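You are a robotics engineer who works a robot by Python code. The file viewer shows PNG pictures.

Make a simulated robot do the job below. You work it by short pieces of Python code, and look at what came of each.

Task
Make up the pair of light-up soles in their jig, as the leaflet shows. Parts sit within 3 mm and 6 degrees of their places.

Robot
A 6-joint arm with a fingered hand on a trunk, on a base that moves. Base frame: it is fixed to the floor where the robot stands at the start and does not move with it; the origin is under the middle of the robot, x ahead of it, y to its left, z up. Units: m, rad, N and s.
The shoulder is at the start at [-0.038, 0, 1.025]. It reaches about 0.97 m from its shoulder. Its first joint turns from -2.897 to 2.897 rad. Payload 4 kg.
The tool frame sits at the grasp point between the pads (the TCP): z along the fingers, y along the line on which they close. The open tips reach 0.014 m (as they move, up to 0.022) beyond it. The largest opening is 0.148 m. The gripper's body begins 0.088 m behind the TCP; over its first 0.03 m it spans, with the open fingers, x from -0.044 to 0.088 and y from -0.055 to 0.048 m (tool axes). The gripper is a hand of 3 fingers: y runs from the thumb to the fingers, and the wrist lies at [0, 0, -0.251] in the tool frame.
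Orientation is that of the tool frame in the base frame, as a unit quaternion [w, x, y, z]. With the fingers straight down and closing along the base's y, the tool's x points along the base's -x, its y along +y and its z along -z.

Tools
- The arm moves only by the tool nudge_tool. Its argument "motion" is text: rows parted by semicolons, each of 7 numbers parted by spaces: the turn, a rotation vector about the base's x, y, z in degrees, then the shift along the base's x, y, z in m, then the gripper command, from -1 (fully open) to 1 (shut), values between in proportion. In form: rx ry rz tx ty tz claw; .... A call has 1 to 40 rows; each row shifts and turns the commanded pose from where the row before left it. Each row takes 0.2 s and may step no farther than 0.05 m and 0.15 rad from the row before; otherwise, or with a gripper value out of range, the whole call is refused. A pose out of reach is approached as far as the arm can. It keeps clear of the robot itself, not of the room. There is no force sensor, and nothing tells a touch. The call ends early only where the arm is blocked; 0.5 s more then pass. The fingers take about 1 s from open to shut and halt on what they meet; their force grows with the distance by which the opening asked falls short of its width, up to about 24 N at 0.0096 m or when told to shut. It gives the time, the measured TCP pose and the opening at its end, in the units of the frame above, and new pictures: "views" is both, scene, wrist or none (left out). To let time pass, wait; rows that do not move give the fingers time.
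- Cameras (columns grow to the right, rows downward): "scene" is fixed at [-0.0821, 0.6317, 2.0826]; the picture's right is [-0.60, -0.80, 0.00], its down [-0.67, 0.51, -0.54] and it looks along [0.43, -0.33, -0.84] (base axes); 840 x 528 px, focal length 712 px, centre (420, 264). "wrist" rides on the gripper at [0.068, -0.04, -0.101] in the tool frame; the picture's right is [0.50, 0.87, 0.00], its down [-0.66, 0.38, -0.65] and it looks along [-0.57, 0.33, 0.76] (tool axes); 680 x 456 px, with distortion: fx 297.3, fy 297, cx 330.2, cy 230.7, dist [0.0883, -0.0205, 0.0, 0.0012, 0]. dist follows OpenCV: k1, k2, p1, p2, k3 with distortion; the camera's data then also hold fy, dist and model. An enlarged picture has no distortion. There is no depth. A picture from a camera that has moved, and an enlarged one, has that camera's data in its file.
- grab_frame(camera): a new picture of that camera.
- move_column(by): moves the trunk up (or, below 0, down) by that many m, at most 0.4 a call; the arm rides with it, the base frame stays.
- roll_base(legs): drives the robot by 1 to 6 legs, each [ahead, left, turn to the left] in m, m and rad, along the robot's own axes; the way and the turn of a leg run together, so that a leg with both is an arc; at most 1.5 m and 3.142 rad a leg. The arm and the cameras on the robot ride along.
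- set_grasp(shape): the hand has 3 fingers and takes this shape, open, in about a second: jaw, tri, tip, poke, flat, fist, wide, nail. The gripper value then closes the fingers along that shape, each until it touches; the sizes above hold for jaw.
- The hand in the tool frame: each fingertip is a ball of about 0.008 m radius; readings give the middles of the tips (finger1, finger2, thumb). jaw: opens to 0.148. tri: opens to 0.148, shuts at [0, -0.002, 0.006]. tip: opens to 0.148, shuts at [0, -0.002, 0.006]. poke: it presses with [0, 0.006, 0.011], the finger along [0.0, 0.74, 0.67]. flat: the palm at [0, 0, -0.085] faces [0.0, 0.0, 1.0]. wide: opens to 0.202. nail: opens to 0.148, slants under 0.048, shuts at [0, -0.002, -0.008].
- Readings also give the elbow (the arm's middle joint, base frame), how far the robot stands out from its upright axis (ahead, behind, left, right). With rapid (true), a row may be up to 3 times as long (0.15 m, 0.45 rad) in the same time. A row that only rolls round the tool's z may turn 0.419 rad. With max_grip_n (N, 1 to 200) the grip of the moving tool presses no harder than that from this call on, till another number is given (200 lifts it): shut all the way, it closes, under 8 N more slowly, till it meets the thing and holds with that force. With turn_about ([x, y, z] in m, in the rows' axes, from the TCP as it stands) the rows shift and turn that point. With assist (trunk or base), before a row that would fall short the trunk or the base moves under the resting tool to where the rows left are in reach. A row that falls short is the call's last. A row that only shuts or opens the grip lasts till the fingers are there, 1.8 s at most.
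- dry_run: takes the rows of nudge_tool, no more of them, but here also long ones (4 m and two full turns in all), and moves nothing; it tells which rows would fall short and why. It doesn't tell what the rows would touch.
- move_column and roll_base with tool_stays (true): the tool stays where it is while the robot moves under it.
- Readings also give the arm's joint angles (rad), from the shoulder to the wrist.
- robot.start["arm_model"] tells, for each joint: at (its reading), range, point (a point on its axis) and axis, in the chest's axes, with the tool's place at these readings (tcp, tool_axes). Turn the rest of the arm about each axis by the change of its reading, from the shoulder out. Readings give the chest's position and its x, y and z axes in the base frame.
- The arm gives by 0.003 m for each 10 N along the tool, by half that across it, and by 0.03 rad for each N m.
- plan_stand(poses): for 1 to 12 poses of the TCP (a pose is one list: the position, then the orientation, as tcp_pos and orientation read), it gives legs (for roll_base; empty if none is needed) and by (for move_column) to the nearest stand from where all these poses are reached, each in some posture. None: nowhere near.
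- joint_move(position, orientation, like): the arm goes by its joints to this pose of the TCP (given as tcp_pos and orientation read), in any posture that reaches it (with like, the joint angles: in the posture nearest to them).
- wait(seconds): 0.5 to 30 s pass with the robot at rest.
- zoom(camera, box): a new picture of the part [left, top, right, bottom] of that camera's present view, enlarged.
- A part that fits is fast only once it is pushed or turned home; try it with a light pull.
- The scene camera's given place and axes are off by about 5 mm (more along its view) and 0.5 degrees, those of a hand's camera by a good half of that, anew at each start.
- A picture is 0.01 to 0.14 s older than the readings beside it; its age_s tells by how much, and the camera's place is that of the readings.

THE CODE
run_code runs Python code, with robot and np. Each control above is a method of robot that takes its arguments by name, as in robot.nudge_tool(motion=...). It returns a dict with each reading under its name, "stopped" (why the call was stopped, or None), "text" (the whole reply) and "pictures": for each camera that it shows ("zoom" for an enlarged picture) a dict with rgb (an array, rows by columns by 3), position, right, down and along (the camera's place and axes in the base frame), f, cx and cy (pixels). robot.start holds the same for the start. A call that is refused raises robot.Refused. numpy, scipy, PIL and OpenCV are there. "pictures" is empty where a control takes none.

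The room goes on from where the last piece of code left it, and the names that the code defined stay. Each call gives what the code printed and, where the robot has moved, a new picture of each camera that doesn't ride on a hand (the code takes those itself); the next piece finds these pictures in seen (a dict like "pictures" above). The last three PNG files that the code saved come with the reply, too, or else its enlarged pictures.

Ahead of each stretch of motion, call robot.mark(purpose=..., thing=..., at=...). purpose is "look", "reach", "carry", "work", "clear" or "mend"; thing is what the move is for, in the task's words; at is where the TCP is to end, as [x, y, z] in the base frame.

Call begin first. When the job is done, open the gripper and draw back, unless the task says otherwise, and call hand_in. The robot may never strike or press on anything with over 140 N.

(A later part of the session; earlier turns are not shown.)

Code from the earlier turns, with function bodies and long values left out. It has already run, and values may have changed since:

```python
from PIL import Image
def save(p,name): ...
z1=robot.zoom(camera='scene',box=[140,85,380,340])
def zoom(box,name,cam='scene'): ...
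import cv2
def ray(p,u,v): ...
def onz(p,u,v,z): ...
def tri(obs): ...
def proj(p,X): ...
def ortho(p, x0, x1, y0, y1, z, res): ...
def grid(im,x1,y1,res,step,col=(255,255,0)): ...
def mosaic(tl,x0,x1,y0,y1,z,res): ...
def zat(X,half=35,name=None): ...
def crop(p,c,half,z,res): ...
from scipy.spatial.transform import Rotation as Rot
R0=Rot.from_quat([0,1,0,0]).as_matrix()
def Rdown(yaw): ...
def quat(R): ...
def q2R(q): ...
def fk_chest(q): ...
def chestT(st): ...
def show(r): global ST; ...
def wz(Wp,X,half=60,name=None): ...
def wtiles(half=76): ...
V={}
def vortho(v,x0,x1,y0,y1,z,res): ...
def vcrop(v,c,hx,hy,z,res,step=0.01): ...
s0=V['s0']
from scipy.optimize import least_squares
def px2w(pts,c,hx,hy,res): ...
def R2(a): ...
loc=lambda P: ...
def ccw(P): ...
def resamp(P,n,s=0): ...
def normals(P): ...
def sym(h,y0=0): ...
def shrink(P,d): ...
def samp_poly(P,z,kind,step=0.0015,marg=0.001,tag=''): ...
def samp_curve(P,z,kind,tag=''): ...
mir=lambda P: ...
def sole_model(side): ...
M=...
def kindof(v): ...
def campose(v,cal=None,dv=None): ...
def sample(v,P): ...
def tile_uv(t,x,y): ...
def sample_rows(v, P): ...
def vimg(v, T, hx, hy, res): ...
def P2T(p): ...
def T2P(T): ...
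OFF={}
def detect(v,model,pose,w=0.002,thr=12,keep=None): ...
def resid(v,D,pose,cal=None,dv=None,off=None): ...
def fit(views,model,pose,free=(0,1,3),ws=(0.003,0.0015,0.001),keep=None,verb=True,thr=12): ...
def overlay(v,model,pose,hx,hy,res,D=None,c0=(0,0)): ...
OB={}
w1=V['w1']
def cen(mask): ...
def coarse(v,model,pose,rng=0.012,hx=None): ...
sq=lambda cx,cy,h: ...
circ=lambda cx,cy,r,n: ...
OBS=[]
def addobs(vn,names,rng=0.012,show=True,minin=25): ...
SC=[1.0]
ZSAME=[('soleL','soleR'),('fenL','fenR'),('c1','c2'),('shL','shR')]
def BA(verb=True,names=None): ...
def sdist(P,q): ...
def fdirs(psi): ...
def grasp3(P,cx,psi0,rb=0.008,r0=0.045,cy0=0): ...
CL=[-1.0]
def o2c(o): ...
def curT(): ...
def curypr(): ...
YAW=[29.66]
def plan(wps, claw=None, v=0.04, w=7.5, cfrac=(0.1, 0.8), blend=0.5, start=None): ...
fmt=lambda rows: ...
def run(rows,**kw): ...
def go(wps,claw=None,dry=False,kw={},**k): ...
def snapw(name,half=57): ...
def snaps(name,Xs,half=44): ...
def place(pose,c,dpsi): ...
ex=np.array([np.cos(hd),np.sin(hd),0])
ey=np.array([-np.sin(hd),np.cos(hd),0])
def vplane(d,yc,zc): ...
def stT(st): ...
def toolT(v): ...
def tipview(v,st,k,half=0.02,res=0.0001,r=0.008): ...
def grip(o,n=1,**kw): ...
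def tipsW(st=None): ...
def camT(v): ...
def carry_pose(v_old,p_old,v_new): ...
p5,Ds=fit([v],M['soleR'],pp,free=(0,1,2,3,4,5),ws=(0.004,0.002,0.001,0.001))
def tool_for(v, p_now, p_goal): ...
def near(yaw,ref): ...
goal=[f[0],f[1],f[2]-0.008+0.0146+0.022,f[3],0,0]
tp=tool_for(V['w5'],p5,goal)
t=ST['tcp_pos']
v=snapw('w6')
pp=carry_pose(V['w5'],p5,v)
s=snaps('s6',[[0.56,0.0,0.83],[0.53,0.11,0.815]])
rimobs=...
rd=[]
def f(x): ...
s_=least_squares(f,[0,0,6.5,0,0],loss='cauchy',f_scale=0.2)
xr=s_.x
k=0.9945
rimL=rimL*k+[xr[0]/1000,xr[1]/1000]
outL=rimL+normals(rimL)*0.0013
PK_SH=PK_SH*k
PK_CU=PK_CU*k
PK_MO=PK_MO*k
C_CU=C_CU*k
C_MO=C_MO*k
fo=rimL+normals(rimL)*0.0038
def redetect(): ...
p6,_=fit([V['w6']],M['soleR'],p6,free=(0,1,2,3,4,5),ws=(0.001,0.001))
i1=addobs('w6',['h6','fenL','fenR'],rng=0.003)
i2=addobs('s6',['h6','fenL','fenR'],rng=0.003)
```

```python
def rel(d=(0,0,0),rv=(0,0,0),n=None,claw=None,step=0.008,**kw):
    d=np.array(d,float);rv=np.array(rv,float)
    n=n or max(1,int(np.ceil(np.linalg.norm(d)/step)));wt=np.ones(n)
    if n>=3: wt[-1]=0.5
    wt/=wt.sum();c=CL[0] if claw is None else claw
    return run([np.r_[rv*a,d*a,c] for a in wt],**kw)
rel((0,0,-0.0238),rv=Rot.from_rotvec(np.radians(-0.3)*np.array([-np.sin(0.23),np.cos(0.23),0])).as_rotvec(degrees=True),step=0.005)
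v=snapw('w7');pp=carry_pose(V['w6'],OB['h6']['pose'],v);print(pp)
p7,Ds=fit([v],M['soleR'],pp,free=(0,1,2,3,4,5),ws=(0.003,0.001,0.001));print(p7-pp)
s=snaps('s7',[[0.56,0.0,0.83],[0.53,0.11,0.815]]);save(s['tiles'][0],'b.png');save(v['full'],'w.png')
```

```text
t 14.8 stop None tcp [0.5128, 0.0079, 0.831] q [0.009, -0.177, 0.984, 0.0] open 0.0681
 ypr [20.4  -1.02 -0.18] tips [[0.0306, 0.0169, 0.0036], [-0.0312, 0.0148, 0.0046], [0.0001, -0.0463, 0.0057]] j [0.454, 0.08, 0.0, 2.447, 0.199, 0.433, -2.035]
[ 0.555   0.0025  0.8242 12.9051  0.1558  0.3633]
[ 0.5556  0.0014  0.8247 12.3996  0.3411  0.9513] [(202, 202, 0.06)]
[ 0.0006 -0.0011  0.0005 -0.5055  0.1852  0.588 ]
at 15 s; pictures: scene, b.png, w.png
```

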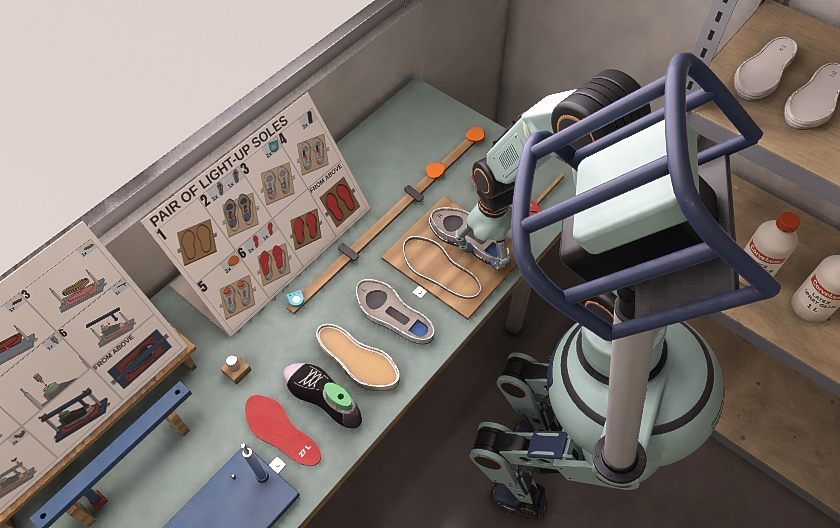

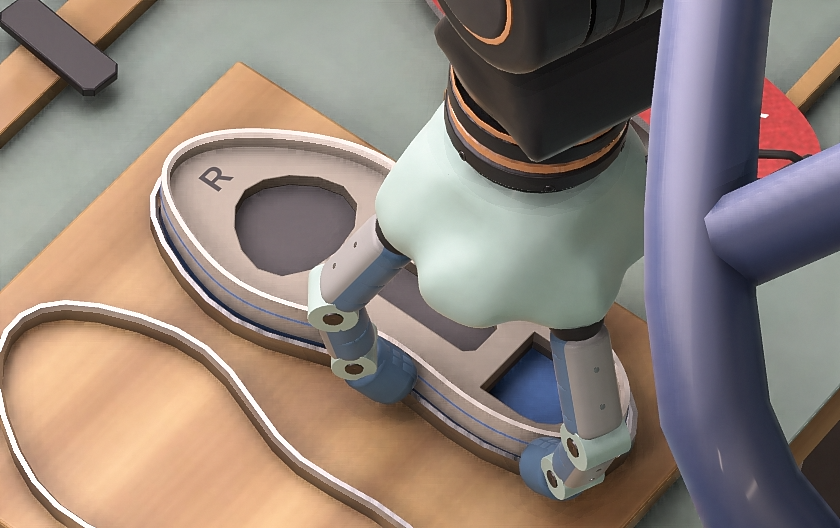

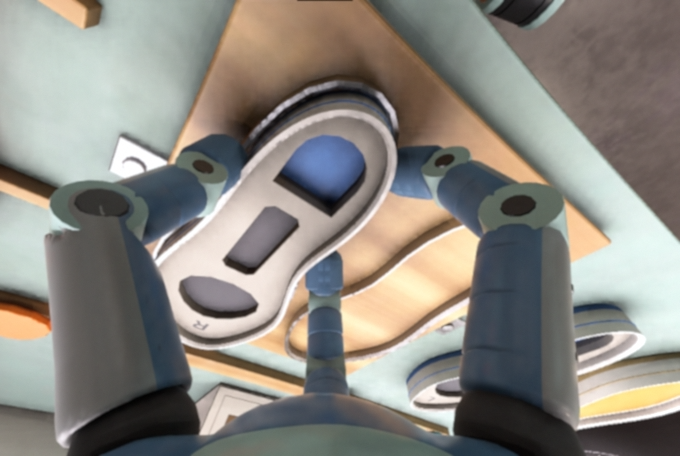

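```python
robot.mark(purpose='clear',thing='right sole',at=[0.513,0.008,0.87])
grip(0.092)
gL=grasp3(outL,-0.025,0,cy0=0.012);print(gL)
x,y,psi=place(OB['soleL']['pose'],gL[0]+[0,0.002],gL[2]);print(x,y,psi)
robot.mark(purpose='reach',thing='left sole',at=[x,y,0.823])
t=ST['tcp_pos']
go([(t[0],t[1],0.885,YAW[0]),(x,y,0.89,psi),(x,y,0.858,psi)],claw=o2c(0.102),cfrac=(0.3,0.8),v=0.035)
v=snapw('w8');save(v['full'],'w.png')
s=snaps('s8',[[0.56,0.0,0.82],[0.53,0.11,0.815],[0.5,0.25,0.815]]);save(s['tiles'][0],'b.png')
OB['sR']=dict(m='soleR',pose=np.array([0.5553,0.0017,0.8226,13.15,0,0]))
i1=addobs('w8',['soleL'],rng=0.004);i2=addobs('s8',['sR','fenL'],rng=0.003)
Image.fromarray(np.hstack([i1,i2])).save('a.png')
print(fit([s],M['soleR']+M['rimR'],OB['sR']['pose'],free=(0,1,2,3,4,5),ws=(0.001,0.001))[0])
```

```text
t 16.2 stop None tcp [0.5129, 0.0068, 0.8289] q [0.012, -0.177, 0.984, -0.001] open 0.0953
 ypr [20.4  -1.33 -0.36] tips [[0.0476, 0.0271, 0.0064], [-0.0469, 0.027, 0.0061], [-0.0001, -0.054, 0.0058]] j [0.452, 0.087, 0.0, 2.452, 0.204, 0.417, -2.04]
(array([-0.025 ,  0.0108]), np.float64(0.0477412299741011), np.float64(8.30017644243134), array([46., 64.,  3.]), [array([-69.,  28.]), array([12., 40.]), array([-18., -36.])], np.float64(0.0))
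0.4774023771131536 0.25194472399463397 24.180022134084467
t 19.0 stop None tcp [0.4768, 0.2537, 0.8582] q [0.0, -0.207, 0.978, 0.0] open 0.0999
 ypr [23.9  0.   0. ] tips [[0.051, 0.0287, 0.0053], [-0.0512, 0.0292, 0.0064], [0.0007, -0.059, 0.0059]] j [-0.272, 0.145, 0.0, 2.185, -0.089, 0.632, -1.133]
 err mm [-0.6  1.8  0.2] deg [-0.28  0.    0.  ]
w8 soleL [ 0.5038  0.2464  0.8144 15.8966  0.      0.    ] [(202, 189, 0.1)]
s8 sR [ 0.557   0.0003  0.8226 13.4122  0.      0.    ] [(159, 143, 0.11)]
s8 fenL [ 0.5312  0.1067  0.8166 13.0808  0.      0.    ] [(99, 96, 0.14)]
[ 0.5479  0.0078  0.8358 11.9033  1.8499 -3.438 ] [(78, 55, 0.12)]
[ 0.5479  0.0078  0.8358 11.9033  1.8499 -3.438 ]
at 19 s; pictures: scene, w.png, b.png, a.png
```

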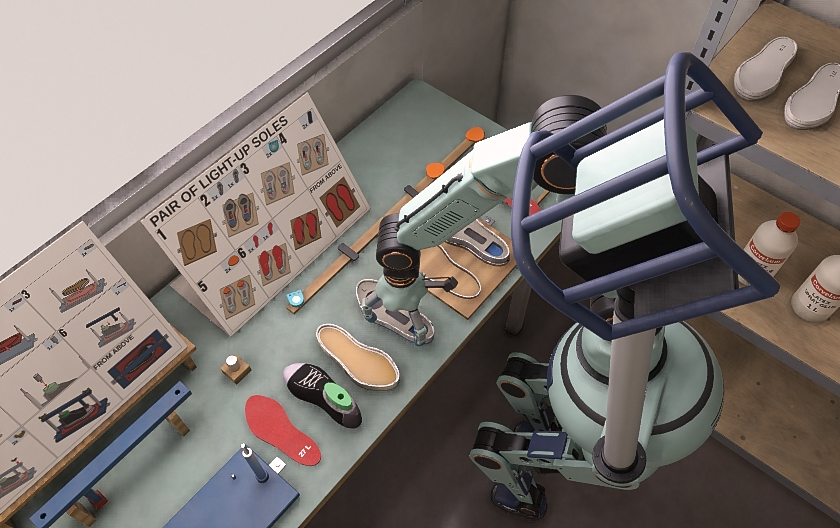

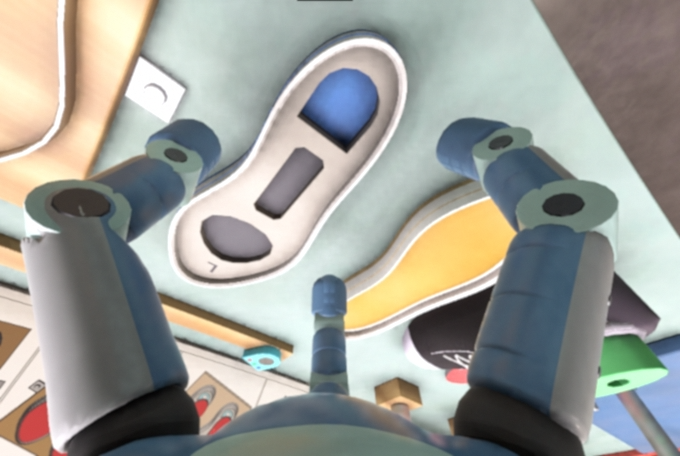

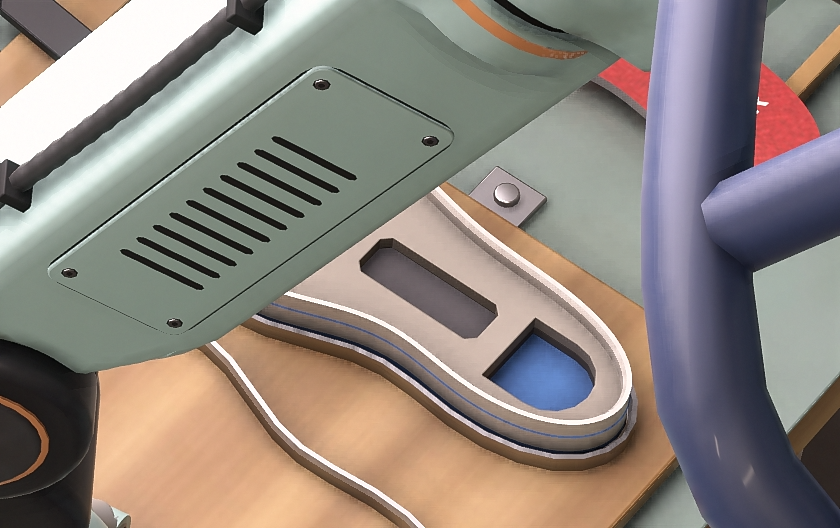

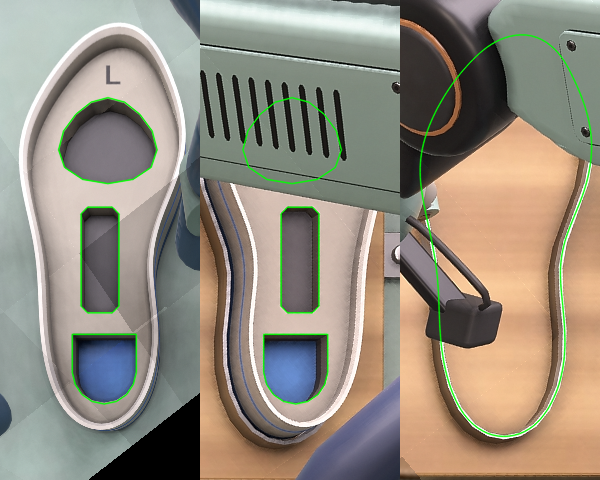

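```python
OB['sR']['pose'][2]=0.8245
BA(names=['soleL','fenL','sR'])
x,y,psi=place(OB['soleL']['pose'],gL[0]+[0,0.002],gL[2]);z=OB['soleL']['pose'][2]+0.008
go([(x,y,z,psi)],v=0.02)
grip(0.058,max_grip_n=12)
v=snapw('w9');save(v['full'],'w.png')
p9,Ds=fit([v],M['soleL'],coarse(v,M['soleL'],OB['soleL']['pose'],0.008),free=(0,1,2,3,4,5),ws=(0.002,0.001,0.001));print(p9-OB['soleL']['pose'])
Tl=np.linalg.inv(P2T(p9))
for X in tipsW():
    q_=(Tl@np.r_[X,1])[:3];print(q_*1000,sdist(outL,q_[:2])[0]*1000)
```

```text
cost 182.5 scene [ 4.3 -0.2  2.   0.8 -0.1  9.4] wrist [-2.24  0.94  0.38  0.35 -2.67 -3.95] +- [0.91 1.06 1.08 0.43 1.5  1.69] scale -1.9
  w1 [ 0.07 -0.43 -0.12 -0.02 -0.04  0.21]
  w2 [ 0.1   0.01 -0.28 -0.05  0.07  0.05]
  w6 [-0.01  1.04  0.35 -0.2   0.02 -0.35]
  w8 [ 0.16 -0.55 -0.16  0.18 -0.01  0.16]
  fenL [ 0.5303  0.1065  0.8165 13.1251] [0.45 0.42 2.23 0.07]
  sR [ 0.5534  0.0032  0.8288 13.4773] [1.25 1.28 3.28 0.12]
  soleL [ 0.5041  0.2464  0.8144 15.971 ] [0.56 0.51 2.23 0.09]
t 20.1 stop None tcp [0.4772, 0.2523, 0.8229] q [0.001, -0.21, 0.978, 0.0] open 0.0999
 ypr [24.24 -0.11 -0.02] tips [[0.051, 0.0287, 0.0053], [-0.0512, 0.0292, 0.0064], [0.0007, -0.059, 0.0059]] j [-0.264, 0.225, 0.0, 2.208, -0.099, 0.529, -1.136]
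 err mm [0.7 0.5 0.5] deg [-0.03 -0.11 -0.02]
t 21.4 stop None tcp [0.477, 0.2522, 0.8231] q [0.002, -0.21, 0.978, 0.0] open 0.0686
 ypr [24.24 -0.22 -0.05] tips [[0.0348, 0.0236, 0.0049], [-0.0308, 0.0207, 0.0049], [0.0002, -0.0443, 0.0058]] j [-0.264, 0.223, 0.0, 2.208, -0.101, 0.527, -1.134]
[ 0.5072  0.248   0.8146 13.8585  0.0945  0.4507] [(202, 202, 0.05)]
[ 0.0032  0.0017  0.0002 -2.1126  0.0945  0.4507]
[-66.8255  28.2494   3.1025] 6.870680236500912
[-1.7775 37.2179  3.3982] 7.5039098527315335
[-20.5546 -32.3093   2.9475] 3.663967457677802
at 21 s; pictures: scene, w.png
```

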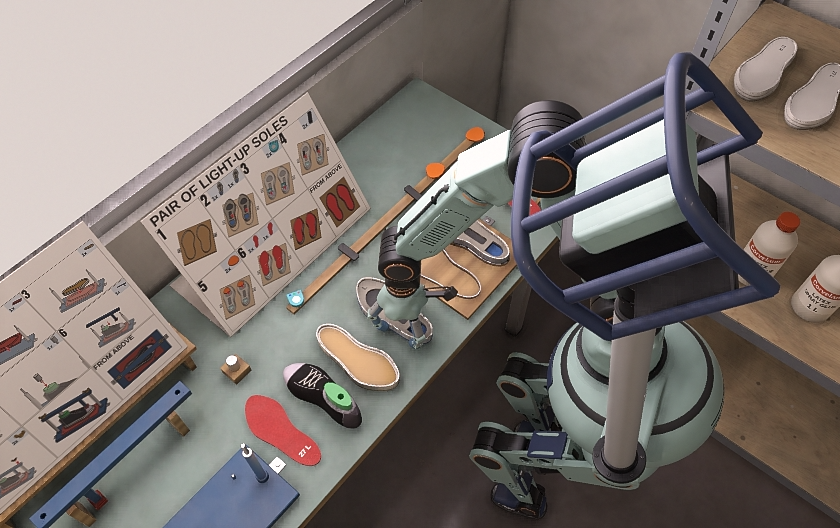

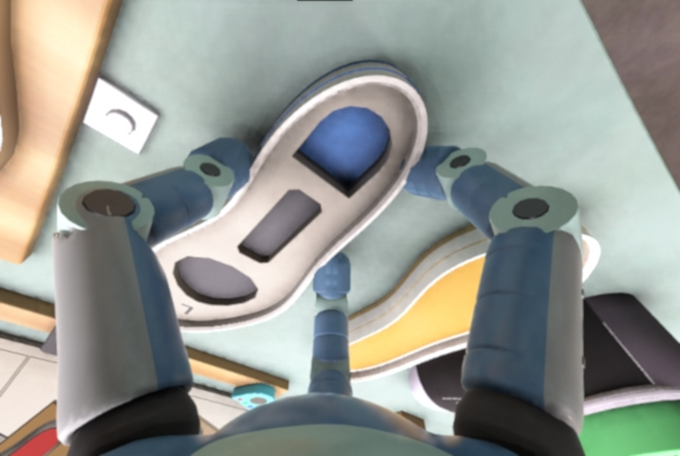

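```python
f=OB['fenL']['pose'];goal=[f[0],f[1],0.8243+0.02,f[3],-0.8,0]
tp=tool_for(V['w9'],p9,goal);print(tp)
robot.mark(purpose='carry',thing='left sole',at=[tp[0],tp[1],0.833])
t=ST['tcp_pos']
go([(t[0],t[1],0.872,YAW[0]),(tp[0],tp[1],0.872,tp[3],tp[4],tp[5]),tuple(tp)],v=0.025,w=7)
v=snapw('w10');save(v['full'],'w.png')
pp=carry_pose(V['w9'],p9,v);print(pp)
p10,Ds=fit([v],M['soleL'],coarse(v,M['soleL'],pp,0.006),free=(0,1,2,3,4,5),ws=(0.002,0.001,0.001));print(p10-pp)
s=snaps('s10',[[0.53,0.11,0.83],[0.56,0.0,0.82]]);save(s['tiles'][0],'b.png')
OB['h10']=dict(m='soleL',pose=p10.copy())
i1=addobs('w10',['h10','fenL','sR'],rng=0.003);i2=addobs('s10',['h10','fenL','sR'],rng=0.003)
Image.fromarray(np.hstack([i1,i2])).save('a.png')
```

```text
[ 0.4999  0.111   0.8523 23.5081 -1.0227 -0.6527]
t 24.1 stop None tcp [0.5001, 0.1103, 0.8516] q [0.008, -0.207, 0.978, -0.005] open 0.0696
 ypr [23.91 -0.78 -0.75] tips [[0.0351, 0.0217, 0.0049], [-0.0323, 0.0173, 0.0049], [-0.0004, -0.0457, 0.0058]] j [0.108, 0.033, 0.0, 2.393, 0.016, 0.513, -1.592]
 err mm [ 0.2 -0.7 -0.7] deg [ 0.4   0.24 -0.1 ]
[ 0.5297  0.1071  0.8432 13.4544 -0.6813 -0.0817]
[ 0.5282  0.1042  0.8428 13.1387 -0.6321  0.3977] [(148, 135, 0.05)]
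[-0.0015 -0.0028 -0.0005 -0.3157  0.0492  0.4794]
w10 h10 [ 0.5298  0.1046  0.8428 13.1607 -0.6321  0.3977] [(175, 124, 0.08)]
w10 fenL [ 0.5305  0.1077  0.8165 13.2024  0.      0.    ] [(39, 37, 0.07)]
w10 sR [ 0.5506  0.0035  0.8288 13.2389  0.      0.    ] [(80, 54, 0.06)]
s10 h10 [ 0.531   0.1039  0.8428 13.9512 -0.6321  0.3977] [(141, 100, 0.15)]
s10 fenL [ 0.5303  0.1063  0.8165 13.1435  0.      0.    ] [(104, 103, 0.14)]
s10 sR [ 0.5536  0.0031  0.8288 13.3811  0.      0.    ] [(98, 73, 0.13)]
at 24 s; pictures: scene, w.png, b.png, a.png
```

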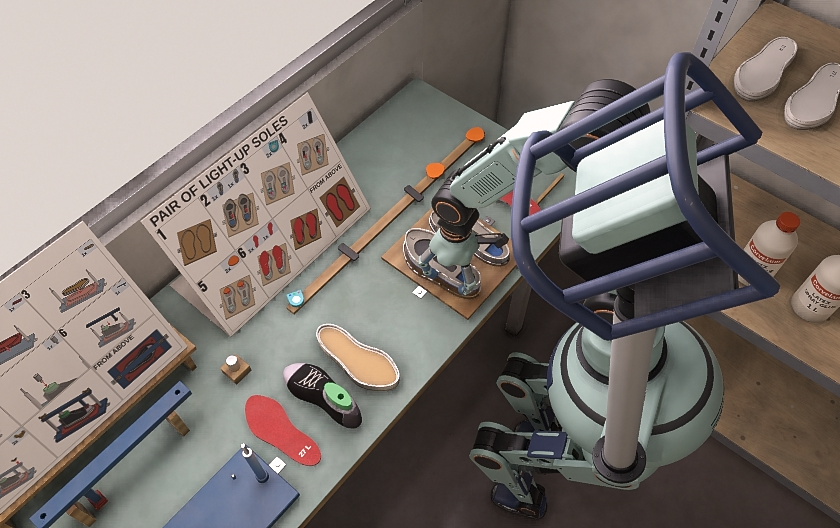

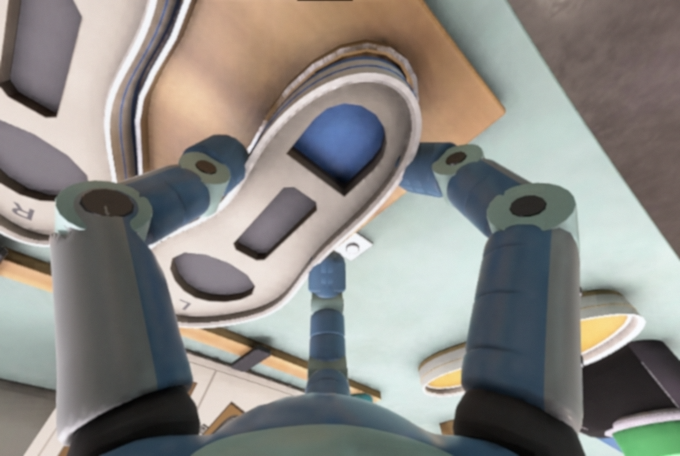

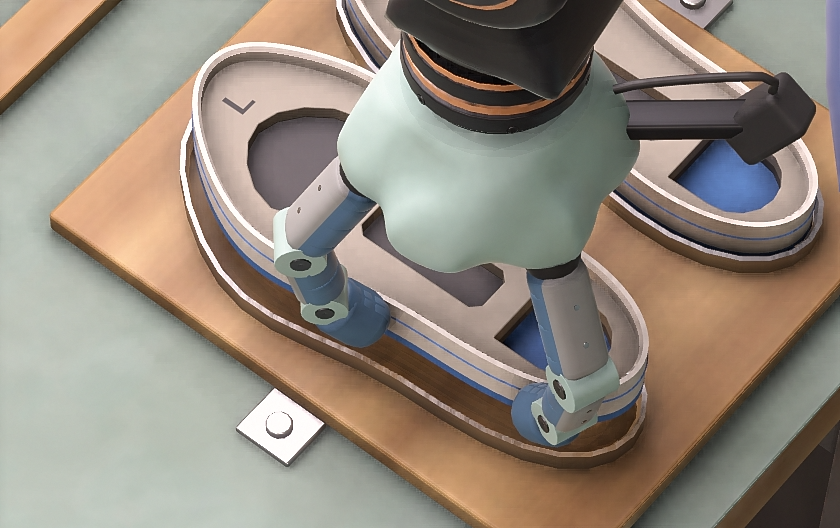

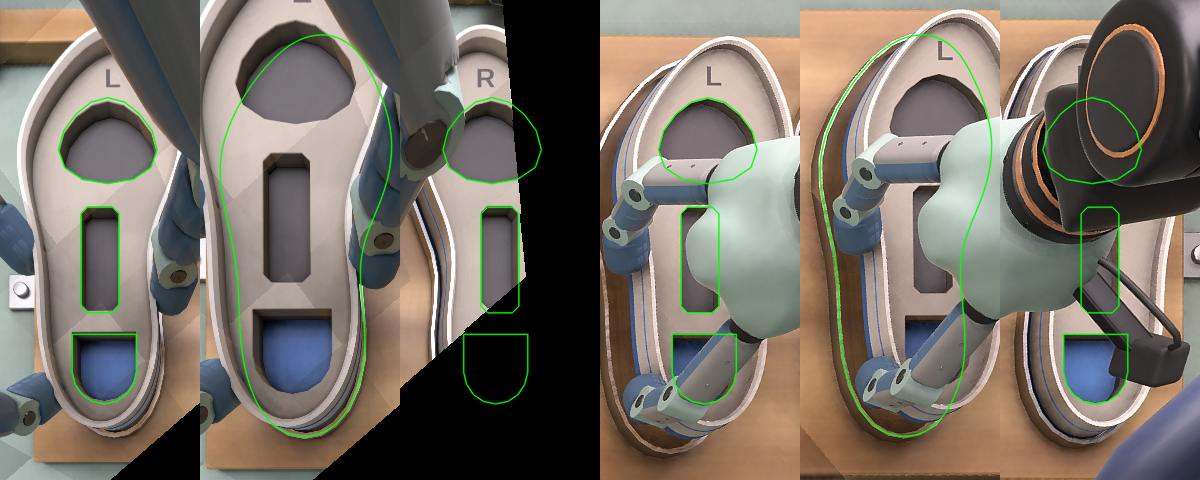

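```python
def mfit(views,model,pose,free=(0,1,2,3,4,5),d=0.0015,dy=0.0,ws=(0.002,0.001,0.001),keep=None,thr=12):
    best=None
    for dx_,dy_,da in [(0,0,0),(d,0,0),(-d,0,0),(0,d,0),(0,-d,0)]+([(0,0,dy),(0,0,-dy)] if dy else []):
        p0=np.array(pose,float)+[dx_,dy_,0,da,0,0]
        p0,Ds=fit(views,model,p0,free=(0,1,3),ws=ws[:1],verb=False,keep=keep,thr=thr)
        p_,Ds=fit(views,model,p0,free=free,ws=ws,verb=False,keep=keep,thr=thr)
        sc=sum(np.exp(-(resid(v_,D,p_)/0.0002)**2).sum() for v_,D in Ds)
        if best is None or sc>best[0]: best=(sc,p_,Ds)
    print('score %.0f'%best[0],best[1],[len(D['xy']) for _,D in best[2]]);return best[1]
p10=mfit([V['w10']],M['soleL'],pp+[0.0005,-0.002,0,0,0,0],dy=1)
OB['h10']['pose']=p10.copy();OB['sR']['pose'][:3]=[0.556,0.0012,0.8245]
i1=addobs('w10',['h10','sR'],rng=0);i2=addobs('s10',['h10','sR'],rng=0.002)
Image.fromarray(np.hstack([i1,i2])).save('a.png')
BA(names=['h10','fenL','fenR','sR'])
```

```text
score 177 [ 0.5309  0.1051  0.8423 13.5059  0.3561  0.3828] [202]
w10 h10 [ 0.5309  0.1051  0.8423 13.5073  0.3561  0.3828] [(202, 202, 0.05)]
w10 sR [ 0.5552  0.0027  0.8245 13.3882  0.      0.    ] [(94, 90, 0.05)]
s10 h10 [ 0.5312  0.1037  0.8423 13.4558  0.3561  0.3828] [(136, 124, 0.07)]
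s10 sR [ 0.5556  0.001   0.8245 13.3433  0.      0.    ] [(97, 73, 0.1)]
cost 226.7 scene [ 4.7 -0.4  2.6  0.7  0.8  8.7] wrist [-1.61  0.43  0.54  0.62 -2.46 -4.19] +- [0.79 1.01 1.04 0.41 1.48 1.68] scale -1.1
  w10 [-1.15 -0.45 -0.24 -0.1  -0.65  0.42]
  w2 [ 0.24  0.06 -0.23 -0.03  0.06 -0.03]
  w6 [ 0.15  1.32  0.32 -0.19  0.24 -0.53]
  w8 [ 0.52 -0.36  0.01  0.23  0.28  0.08]
  fenL [ 0.5302  0.1069  0.8165 13.0729] [0.44 0.4  2.21 0.07]
  fenR [ 0.5547  0.0019  0.8165 13.2051] [0.36 0.35 2.21 0.07]
  h10 [ 0.5308  0.1044  0.8429 13.448 ] [0.44 0.4  2.21 0.09]
  sR [ 0.555   0.0018  0.8252 13.3974] [0.39 0.36 2.23 0.09]
at 24 s; pictures: a.png
```

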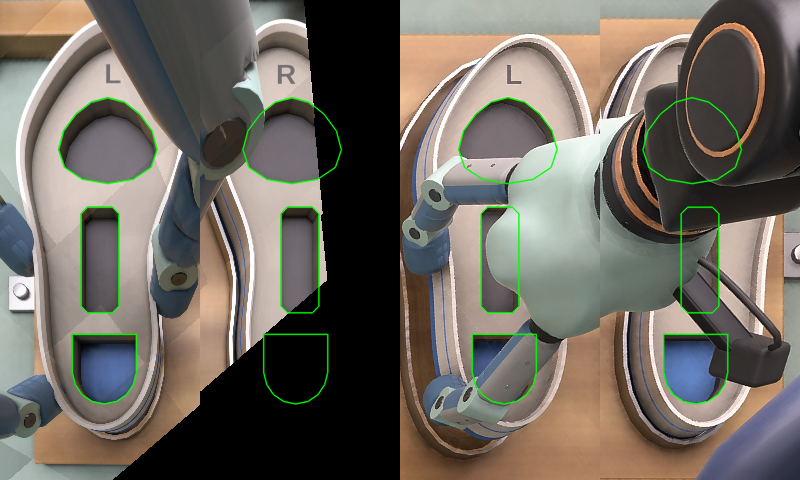

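```python
def corr(v,p_now,p_goal):
    T0_=stT(v['st']);T=P2T(p_goal)@np.linalg.inv(P2T(p_now))@T0_
    return T[:3,3]-T0_[:3,3],Rot.from_matrix(T[:3,:3]@T0_[:3,:3].T).as_rotvec(degrees=True)
f=OB['fenL']['pose']
d,rv=corr(V['w10'],OB['h10']['pose'],[f[0],f[1],0.8255,f[3],0,0]);print(d,rv)
c=CL[0]
rows=[np.r_[rv,d[0],d[1],-0.002,c],np.r_[0,0,0,0,0,-0.003,c]]+[np.r_[0,0,0,0,0,(d[2]+0.005)*a,c] for a in(0.35,0.3,0.22,0.13)]
run(rows)
v=snapw('w11');pp=carry_pose(V['w10'],OB['h10']['pose'],v);print(pp)
p11=mfit([v],M['soleL'],pp)
s=snaps('s11',[[0.53,0.11,0.83]]);save(s['tiles'][0],'b.png');save(v['full'],'w.png')
```

```text
[-0.0006  0.0027 -0.0176] [-0.2909 -0.4345 -0.3739]
t 25.7 stop None tcp [0.5003, 0.1138, 0.8343] q [0.011, -0.205, 0.979, -0.008] open 0.0695
 ypr [23.66 -1.05 -1.16] tips [[0.0351, 0.0217, 0.0049], [-0.032, 0.0176, 0.005], [-0.0004, -0.0457, 0.0058]] j [0.093, 0.08, 0.0, 2.405, -0.01, 0.45, -1.548]
[ 0.531   0.106   0.8247 12.9759 -0.0258  0.0468]
score 177 [ 0.5309  0.1062  0.8251 13.2    -0.3872  0.0444] [202]
at 26 s; pictures: scene, b.png, w.png
```

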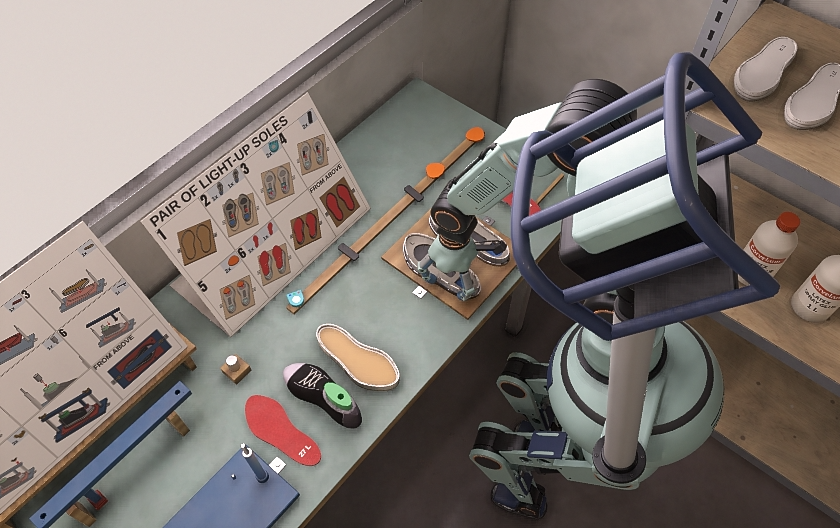

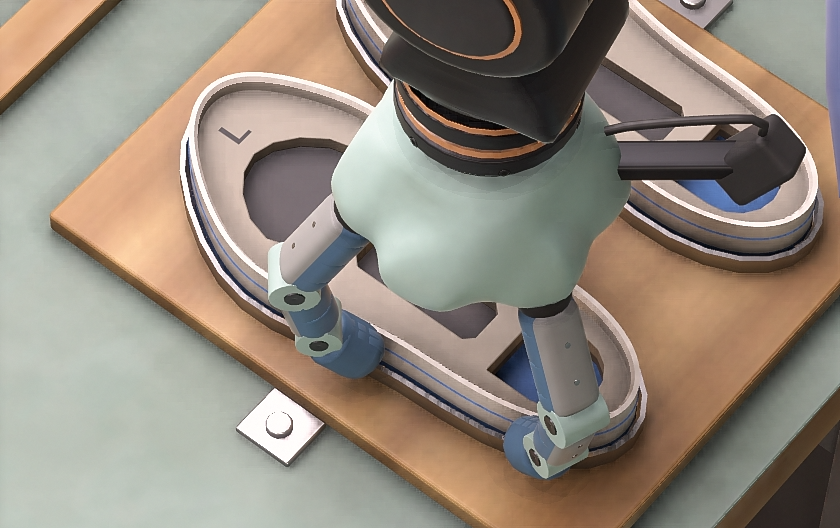

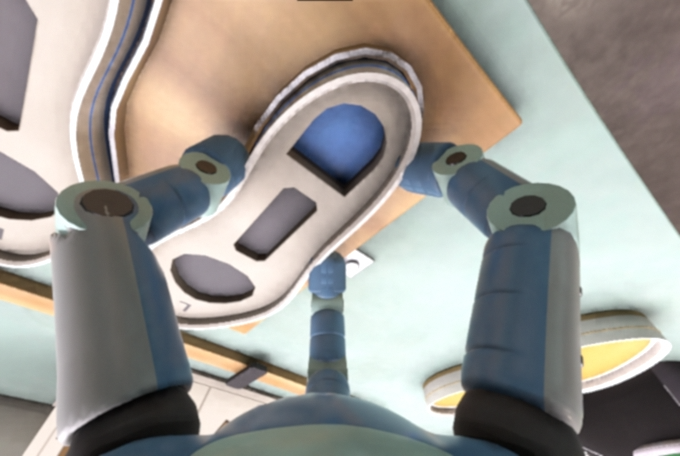

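```python
def tool_pt(v,u,w,xpl=0.0105):
    pf=v['full'];o,d=ray(pf,u,w);Rc0=np.stack([pf['right'],pf['down'],pf['along']],1);pos,Rc=campose(v,dv=np.zeros(6));d=Rc@Rc0.T@d
    Ti=np.linalg.inv(stT(v['st']));o=(Ti@np.r_[pos,1])[:3];d=Ti[:3,:3]@d;return o+d*(xpl-o[0])/d[0]
for vn,pip,dip in[('w1',(97,204),(112,126)),('w2',(78,202),(172,154)),('w3',(111,204),(209,169))]:
    print(V[vn]['st']['fingertips'][2],tool_pt(V[vn],*pip),tool_pt(V[vn],*dip))
def vray(v,u,w,t=None):
    pf=t or v['full'];o,d=ray(pf,u,w);Rc0=np.stack([pf['right'],pf['down'],pf['along']],1);pos,Rc=campose(v);return pos,Rc@Rc0.T@d
def vonz(v,u,w,z,t=None):
    o,d=vray(v,u,w,t);return o+d*(z-o[2])/d[2]
Z1=z1['pictures']['zoom']
a_=vonz(s0,649,258,0.8,Z1);b_=vonz(s0,358,519,0.8,Z1);c_=vonz(s0,236,413,0.8,Z1);print(a_,b_,c_,a_@ex,b_@ex,c_@ex,a_@ey,b_@ey,c_@ey)
o_,d_=vray(s0,519,15,Z1);X=o_+d_*((a_@ey)-o_@ey)/(d_@ey);print(X,X@ex)
o_,d_=vray(s0,174,281,Z1);X=o_+d_*((b_@ey)-o_@ey)/(d_@ey);print(X,X@ex)
print(OB['modL']['pose'][:3]@ex)
mo=shrink(PK_MO-C_MO,0.0006)
for a in(-30,-40,-45,-50):
    def f(x): return [sdist(mo,x[:2]/1000+x[2]/1000*d)[0]*1000-8 for d in fdirs(a)]
    s_=least_squares(f,[0,0,24]);print(a,s_.x,[np.round(np.degrees(np.arctan2(*sdist(mo,s_.x[:2]/1000+s_.x[2]/1000*d)[1][::-1]))) for d in fdirs(a)])
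```

```text
[-0.0003, -0.0819, 0.0057] [ 0.0105 -0.0674 -0.0464] [ 0.0105 -0.0788 -0.0163]
[0.0002, -0.0584, 0.0058] [ 0.0105 -0.0693 -0.0484] [ 0.0105 -0.0618 -0.0178]
[0.0006, -0.0444, 0.0059] [ 0.0105 -0.0631 -0.0446] [ 0.0105 -0.0495 -0.0155]
[0.7665 0.1304 0.8   ] [0.6767 0.5372 0.8   ] [0.8579 0.5771 0.8   ] 0.7760506087567922 0.7814481341483434 0.967047339940571 -0.048040637151915054 0.36846285007544927 0.36593240220933376
[0.9107 0.1643 1.0639] 0.9241674739779254
[0.8178 0.5703 1.062 ] 0.9264508568171705
0.7312750285286864
-30 [ 0.8196 -0.     24.1333] [np.float64(120.0), np.float64(0.0), np.float64(-120.0)]
-40 [ 1.1946 -0.4142 24.1249] [np.float64(104.0), np.float64(-0.0), np.float64(-123.0)]
-45 [ 1.4382 -0.7149 24.3442] [np.float64(104.0), np.float64(0.0), np.float64(-123.0)]
-50 [ 1.7142 -1.0277 24.7301] [np.float64(98.0), np.float64(0.0), np.float64(-129.0)]
at 26 s; pictures: none, as the robot has not moved
```

```python
robot.mark(purpose='clear',thing='left sole',at=[0.5,0.114,0.875])
grip(0.092)
gM=(np.array([0.0008,0.0]),-30)
x,y,psi=place(OB['modR']['pose'],*gM);print(x,y,psi)
robot.mark(purpose='reach',thing='light module',at=[x,y,0.815])
t=ST['tcp_pos']
go([(t[0],t[1],0.89,YAW[0]),(x,y,0.89,psi),(x,y,0.842,psi)],claw=o2c(0.046),cfrac=(0.25,0.8),v=0.04)
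v=snapw('w12');save(v['full'],'w.png')
s=snaps('s12',[[0.56,0.0,0.82],[0.53,0.11,0.82],[0.72,-0.2,0.83]]);save(s['tiles'][1],'b.png')
OB['sL']=dict(m='soleL',pose=np.array([0.5305,0.1065,0.8251,13.2,0,0]));ZSAME.append(('sL','sR'))
i1=addobs('w12',['modR','c1','c2'],rng=0.003);i2=addobs('s12',['sL','sR'],rng=0.002)
Image.fromarray(np.hstack([i1,i2])).save('a.png')
```

```text
t 26.9 stop None tcp [0.5004, 0.1134, 0.8345] q [0.012, -0.202, 0.979, -0.008] open 0.0925
 ypr [23.33 -1.16 -1.18] tips [[0.0464, 0.0264, 0.006], [-0.0471, 0.0266, 0.006], [-0.0002, -0.0546, 0.006]] j [0.094, 0.08, 0.0, 2.405, -0.007, 0.45, -1.55]
0.7220238402214451 -0.1997575445440382 -10.031279967285283
t 30.2 stop None tcp [0.7201, -0.2009, 0.8412] q [-0.001, 0.085, 0.996, 0.001] open 0.0459
 ypr [-9.76  0.12  0.1 ] tips [[0.0274, 0.0155, 0.0054], [-0.026, 0.0158, 0.006], [0.0, -0.0312, 0.0057]] j [0.878, 0.569, 0.0, 1.592, 0.192, 0.874, -1.878]
 err mm [-1.9 -1.1 -0.8] deg [0.28 0.12 0.1 ]
w12 modR [ 0.7211 -0.2009  0.8077 20.7496  0.      0.    ] [(72, 67, 0.17)]
w12 c1 [   0.7916   -0.1954    0.8136 -173.5716    0.        0.    ] [(44, 33, 0.08)]
w12 c2 [ 0.7626 -0.0454  0.8135 29.8922  0.      0.    ] [(9, 7, 0.1)]
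s12 sL [ 0.5303  0.1071  0.8251 13.4219  0.      0.    ] [(202, 202, 0.07)]
s12 sR [ 0.5551  0.0019  0.8252 13.418   0.      0.    ] [(202, 202, 0.08)]
at 30 s; pictures: scene, w.png, b.png, a.png
```

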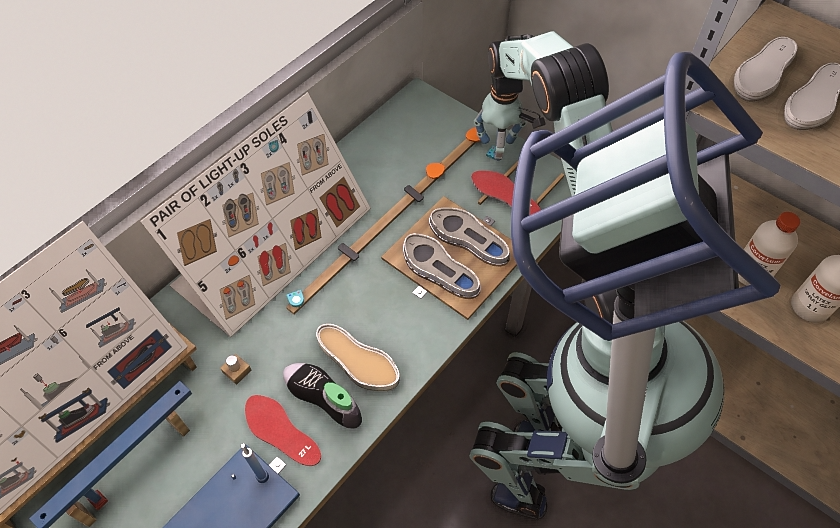

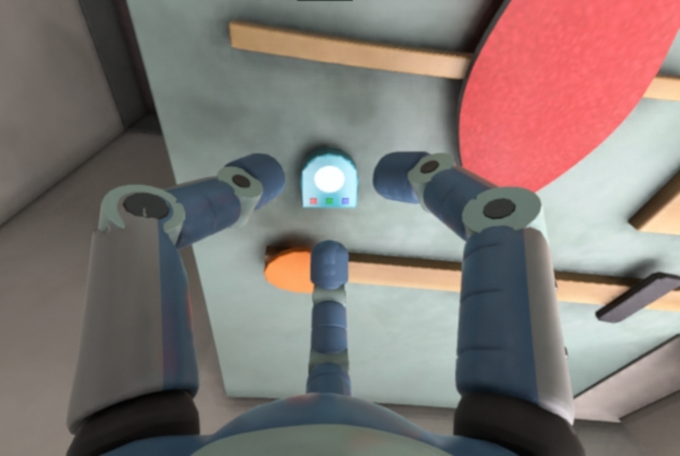

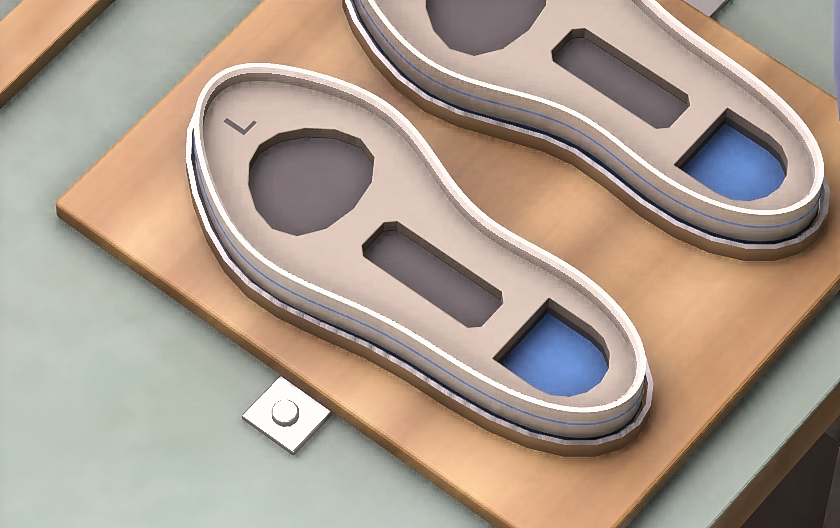

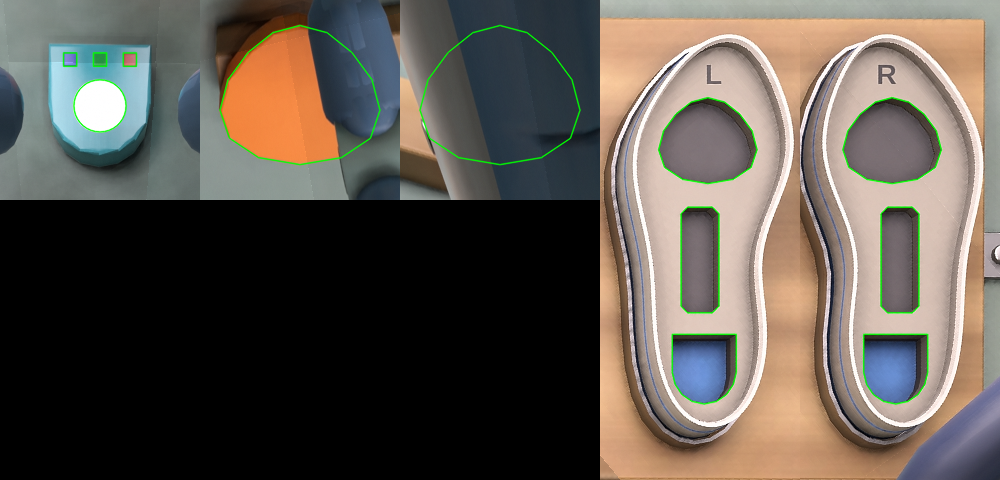

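```python
OBS[:]=[o for o in OBS if o[:2]!=('w12','c2')]
v=V['w12'];v['tiles'].append(wz(v['full'],OB['modR']['pose'][:3],40))
BA(names=['modR','sL','sR'])
pm=OB['modR']['pose']
mo_lo=[samp_poly(mo,-0.0005,'in',tag='mo'),samp_poly(mo,-0.0075,'in',tag='mo')]
Image.fromarray(np.hstack([overlay(v_,M['mod']+mo_lo,pm,0.026,0.022,0.00007) for v_ in(v,s0)])).save('a.png')
```

```text
cost 257.8 scene [ 4.8 -0.1  2.7  0.2  1.   7.7] wrist [-1.77  0.5   0.64  0.83 -2.46 -4.21] +- [0.76 0.9  0.89 0.37 1.46 1.68] scale -0.1
  w12 [ 0.59 -0.39  0.35  0.01  0.27  0.01]
  w2 [ 0.17  0.2  -0.39 -0.07 -0.04 -0.06]
  w6 [-0.03  1.4   0.16 -0.21  0.15 -0.57]
  w8 [ 0.55 -0.29  0.    0.23  0.33  0.05]
  modR [ 0.7212 -0.2001  0.8076 20.0057] [0.33 0.32 2.2  0.29]
  sL [ 0.5301  0.1073  0.8252 13.4106] [0.42 0.39 2.21 0.09]
  sR [ 0.5549  0.0019  0.8252 13.399 ] [0.36 0.35 2.21 0.07]
at 30 s; pictures: a.png
```

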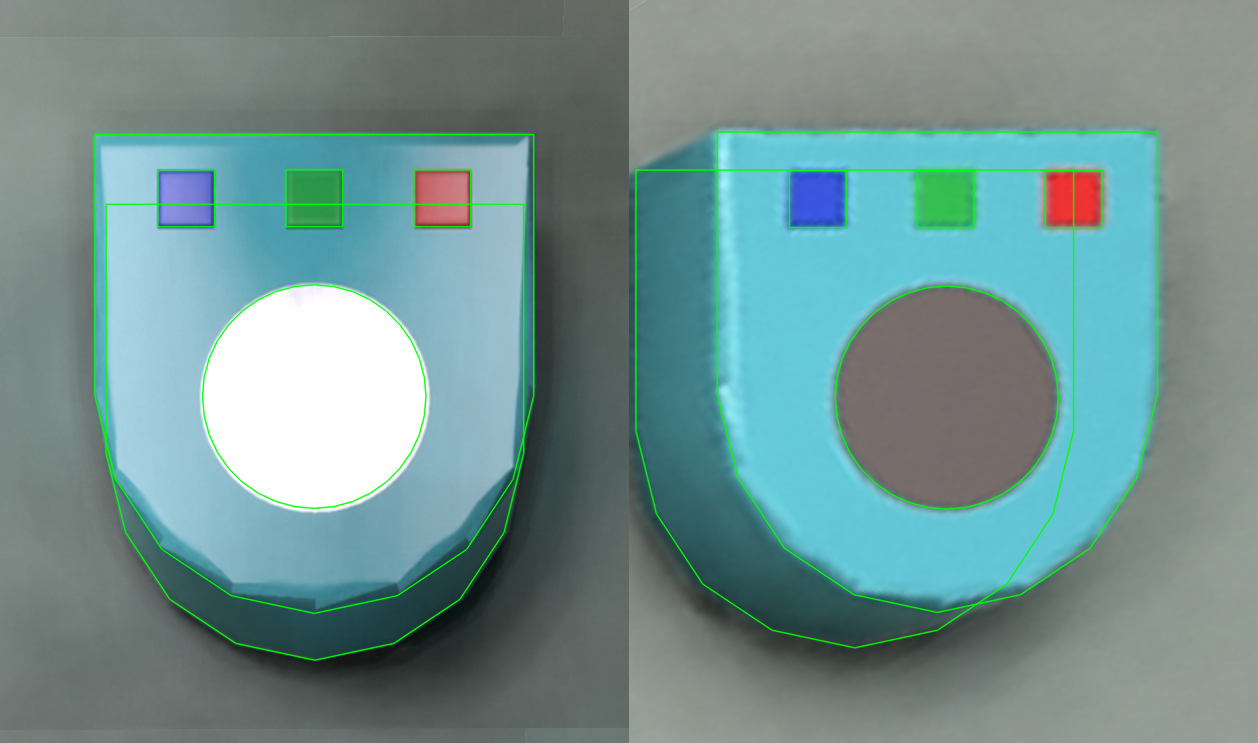

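```python
x,y,psi=place(OB['modR']['pose'],*gM)
go([(x,y,0.8140,psi)],v=0.012)
v=snapw('w13');save(v['full'],'w.png')
Image.fromarray(np.vstack([np.hstack([tipview(V[n],V[n]['st'],k) for k in range(3)]) for n in('w12','w13')])).save('a.png')
print(mfit([v],M['mod'],OB['modR']['pose'],free=(0,1,3),d=0.001,ws=(0.001,0.001)))
```

```text
t 31.4 stop None tcp [0.7217, -0.1993, 0.8152] q [0.0, 0.089, 0.996, 0.002] open 0.0461
 ypr [-10.21   0.02   0.23] tips [[0.0274, 0.0155, 0.0054], [-0.0257, 0.0145, 0.0067], [0.0, -0.0312, 0.0057]] j [0.867, 0.614, 0.0, 1.593, 0.199, 0.822, -1.871]
 err mm [-0.3  0.6  1.2] deg [-0.22  0.02  0.23]
score 34 [ 0.7217 -0.2005  0.8076 20.8874  0.      0.    ] [72]
[ 0.7217 -0.2005  0.8076 20.8874  0.      0.    ]
at 31 s; pictures: scene, w.png, a.png
```

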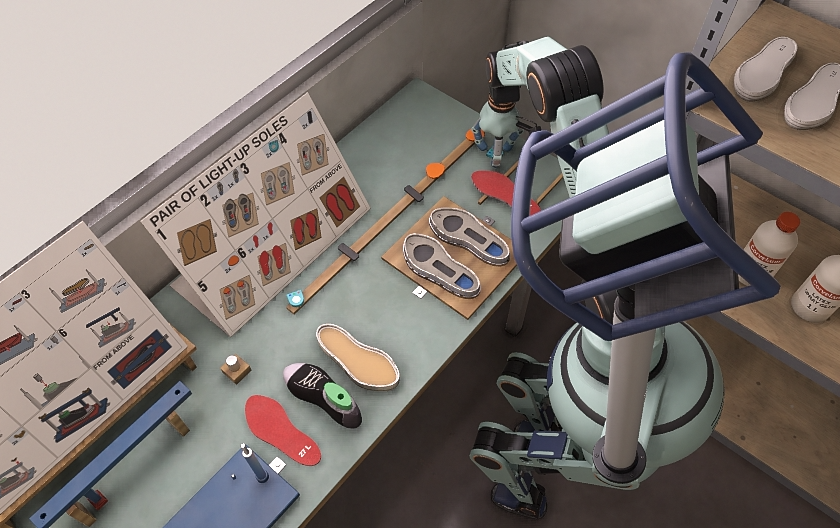

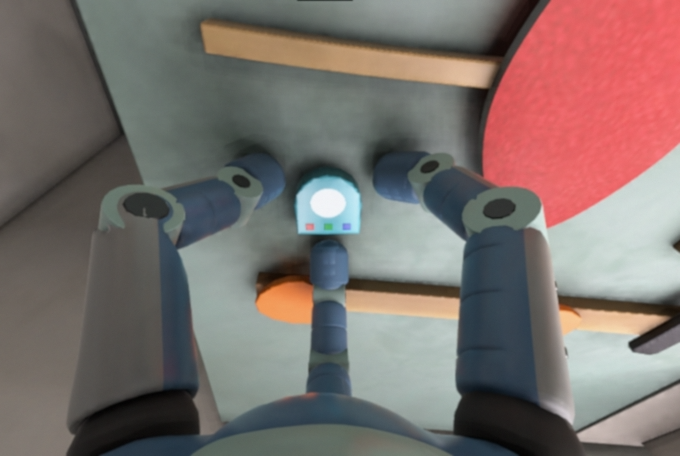

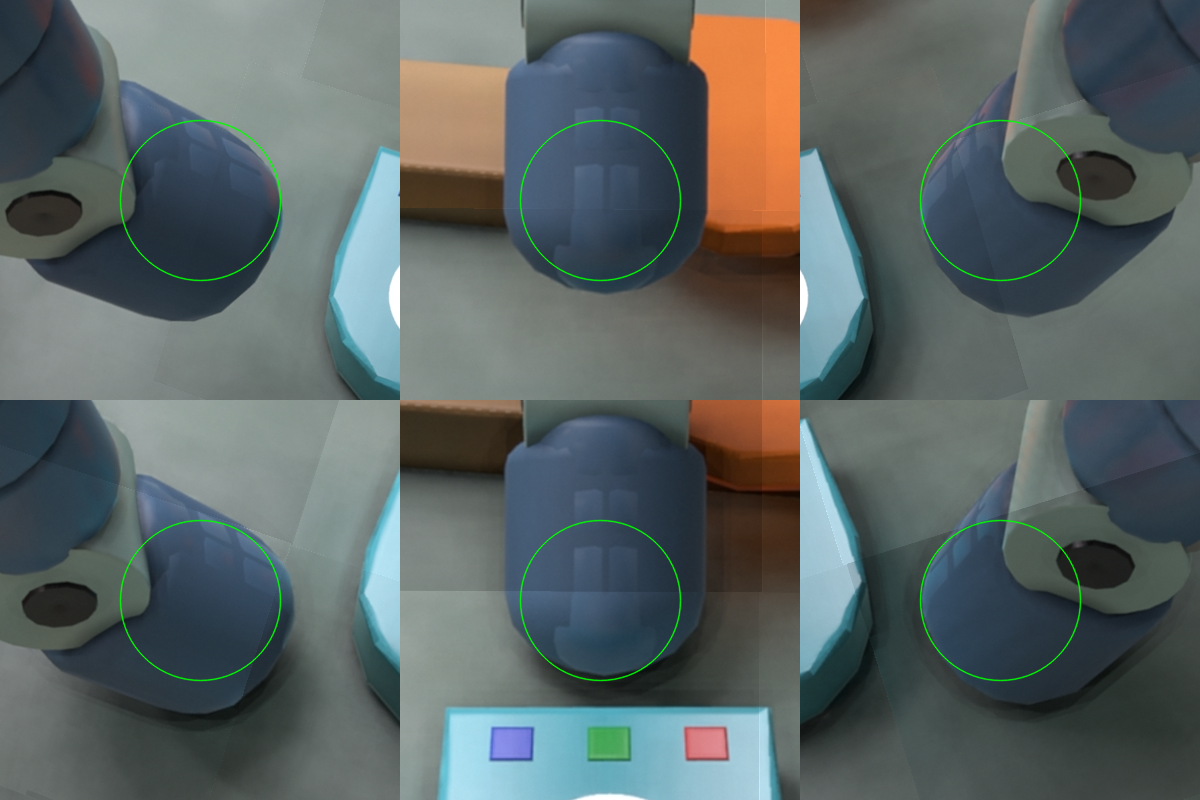

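```python
rel((0,0,-0.0015))
v=snapw('w14')
print(mfit([v],M['mod'],OB['modR']['pose'],free=(0,1,3),d=0.001,ws=(0.001,0.001)))
def tshift(va,vb,pts,h=14):
    out=[]
    for u,w in pts:
        A=cv2.resize(va['full']['rgb'][w-h:w+h,u-h:u+h],None,fx=8,fy=8,interpolation=cv2.INTER_CUBIC);B=cv2.resize(vb['full']['rgb'][w-h-4:w+h+4,u-h-4:u+h+4],None,fx=8,fy=8,interpolation=cv2.INTER_CUBIC)
        m=cv2.matchTemplate(B,A,cv2.TM_CCOEFF_NORMED);l=cv2.minMaxLoc(m)[3];out.append((l[0]/8-4,l[1]/8-4))
    return out
print(tshift(V['w12'],V['w13'],[(240,181),(430,167),(329,292)],10),tshift(V['w12'],V['w14'],[(240,181),(430,167),(329,292)],10))
grip(0.0275,max_grip_n=8)
v=snapw('w15');save(v['full'],'w.png')
p15=mfit([v],M['mod'],OB['modR']['pose'],free=(0,1,3),d=0.001,ws=(0.001,0.001))
Image.fromarray(overlay(v,M['mod']+mo_lo,p15,0.04,0.04,0.0001)).save('a.png')
```

```text
t 31.8 stop None tcp [0.7216, -0.1992, 0.8149] q [0.0, 0.089, 0.996, 0.003] open 0.0465
 ypr [-10.21   0.03   0.34] tips [[0.0274, 0.0155, 0.0054], [-0.0265, 0.015, 0.0056], [0.0, -0.0312, 0.0057]] j [0.867, 0.614, 0.0, 1.593, 0.199, 0.824, -1.871]
score 36 [ 0.7217 -0.2005  0.8076 20.1675  0.      0.    ] [72]
[ 0.7217 -0.2005  0.8076 20.1675  0.      0.    ]
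[(0.0, 0.0), (0.125, -0.125), (0.125, 0.0)] [(0.0, 0.0), (0.0, 0.0), (-0.25, 0.75)]
t 32.9 stop None tcp [0.7212, -0.2005, 0.8147] q [0.0, 0.089, 0.996, 0.002] open 0.0316
 ypr [-10.21   0.02   0.23] tips [[0.0184, 0.011, 0.0055], [-0.0203, 0.0103, 0.005], [-0.0003, -0.0219, 0.0046]] j [0.867, 0.614, 0.0, 1.593, 0.197, 0.822, -1.869]
score 26 [ 0.7235 -0.1987  0.8076 18.473   0.      0.    ] [72]
at 33 s; pictures: scene, w.png, a.png
```

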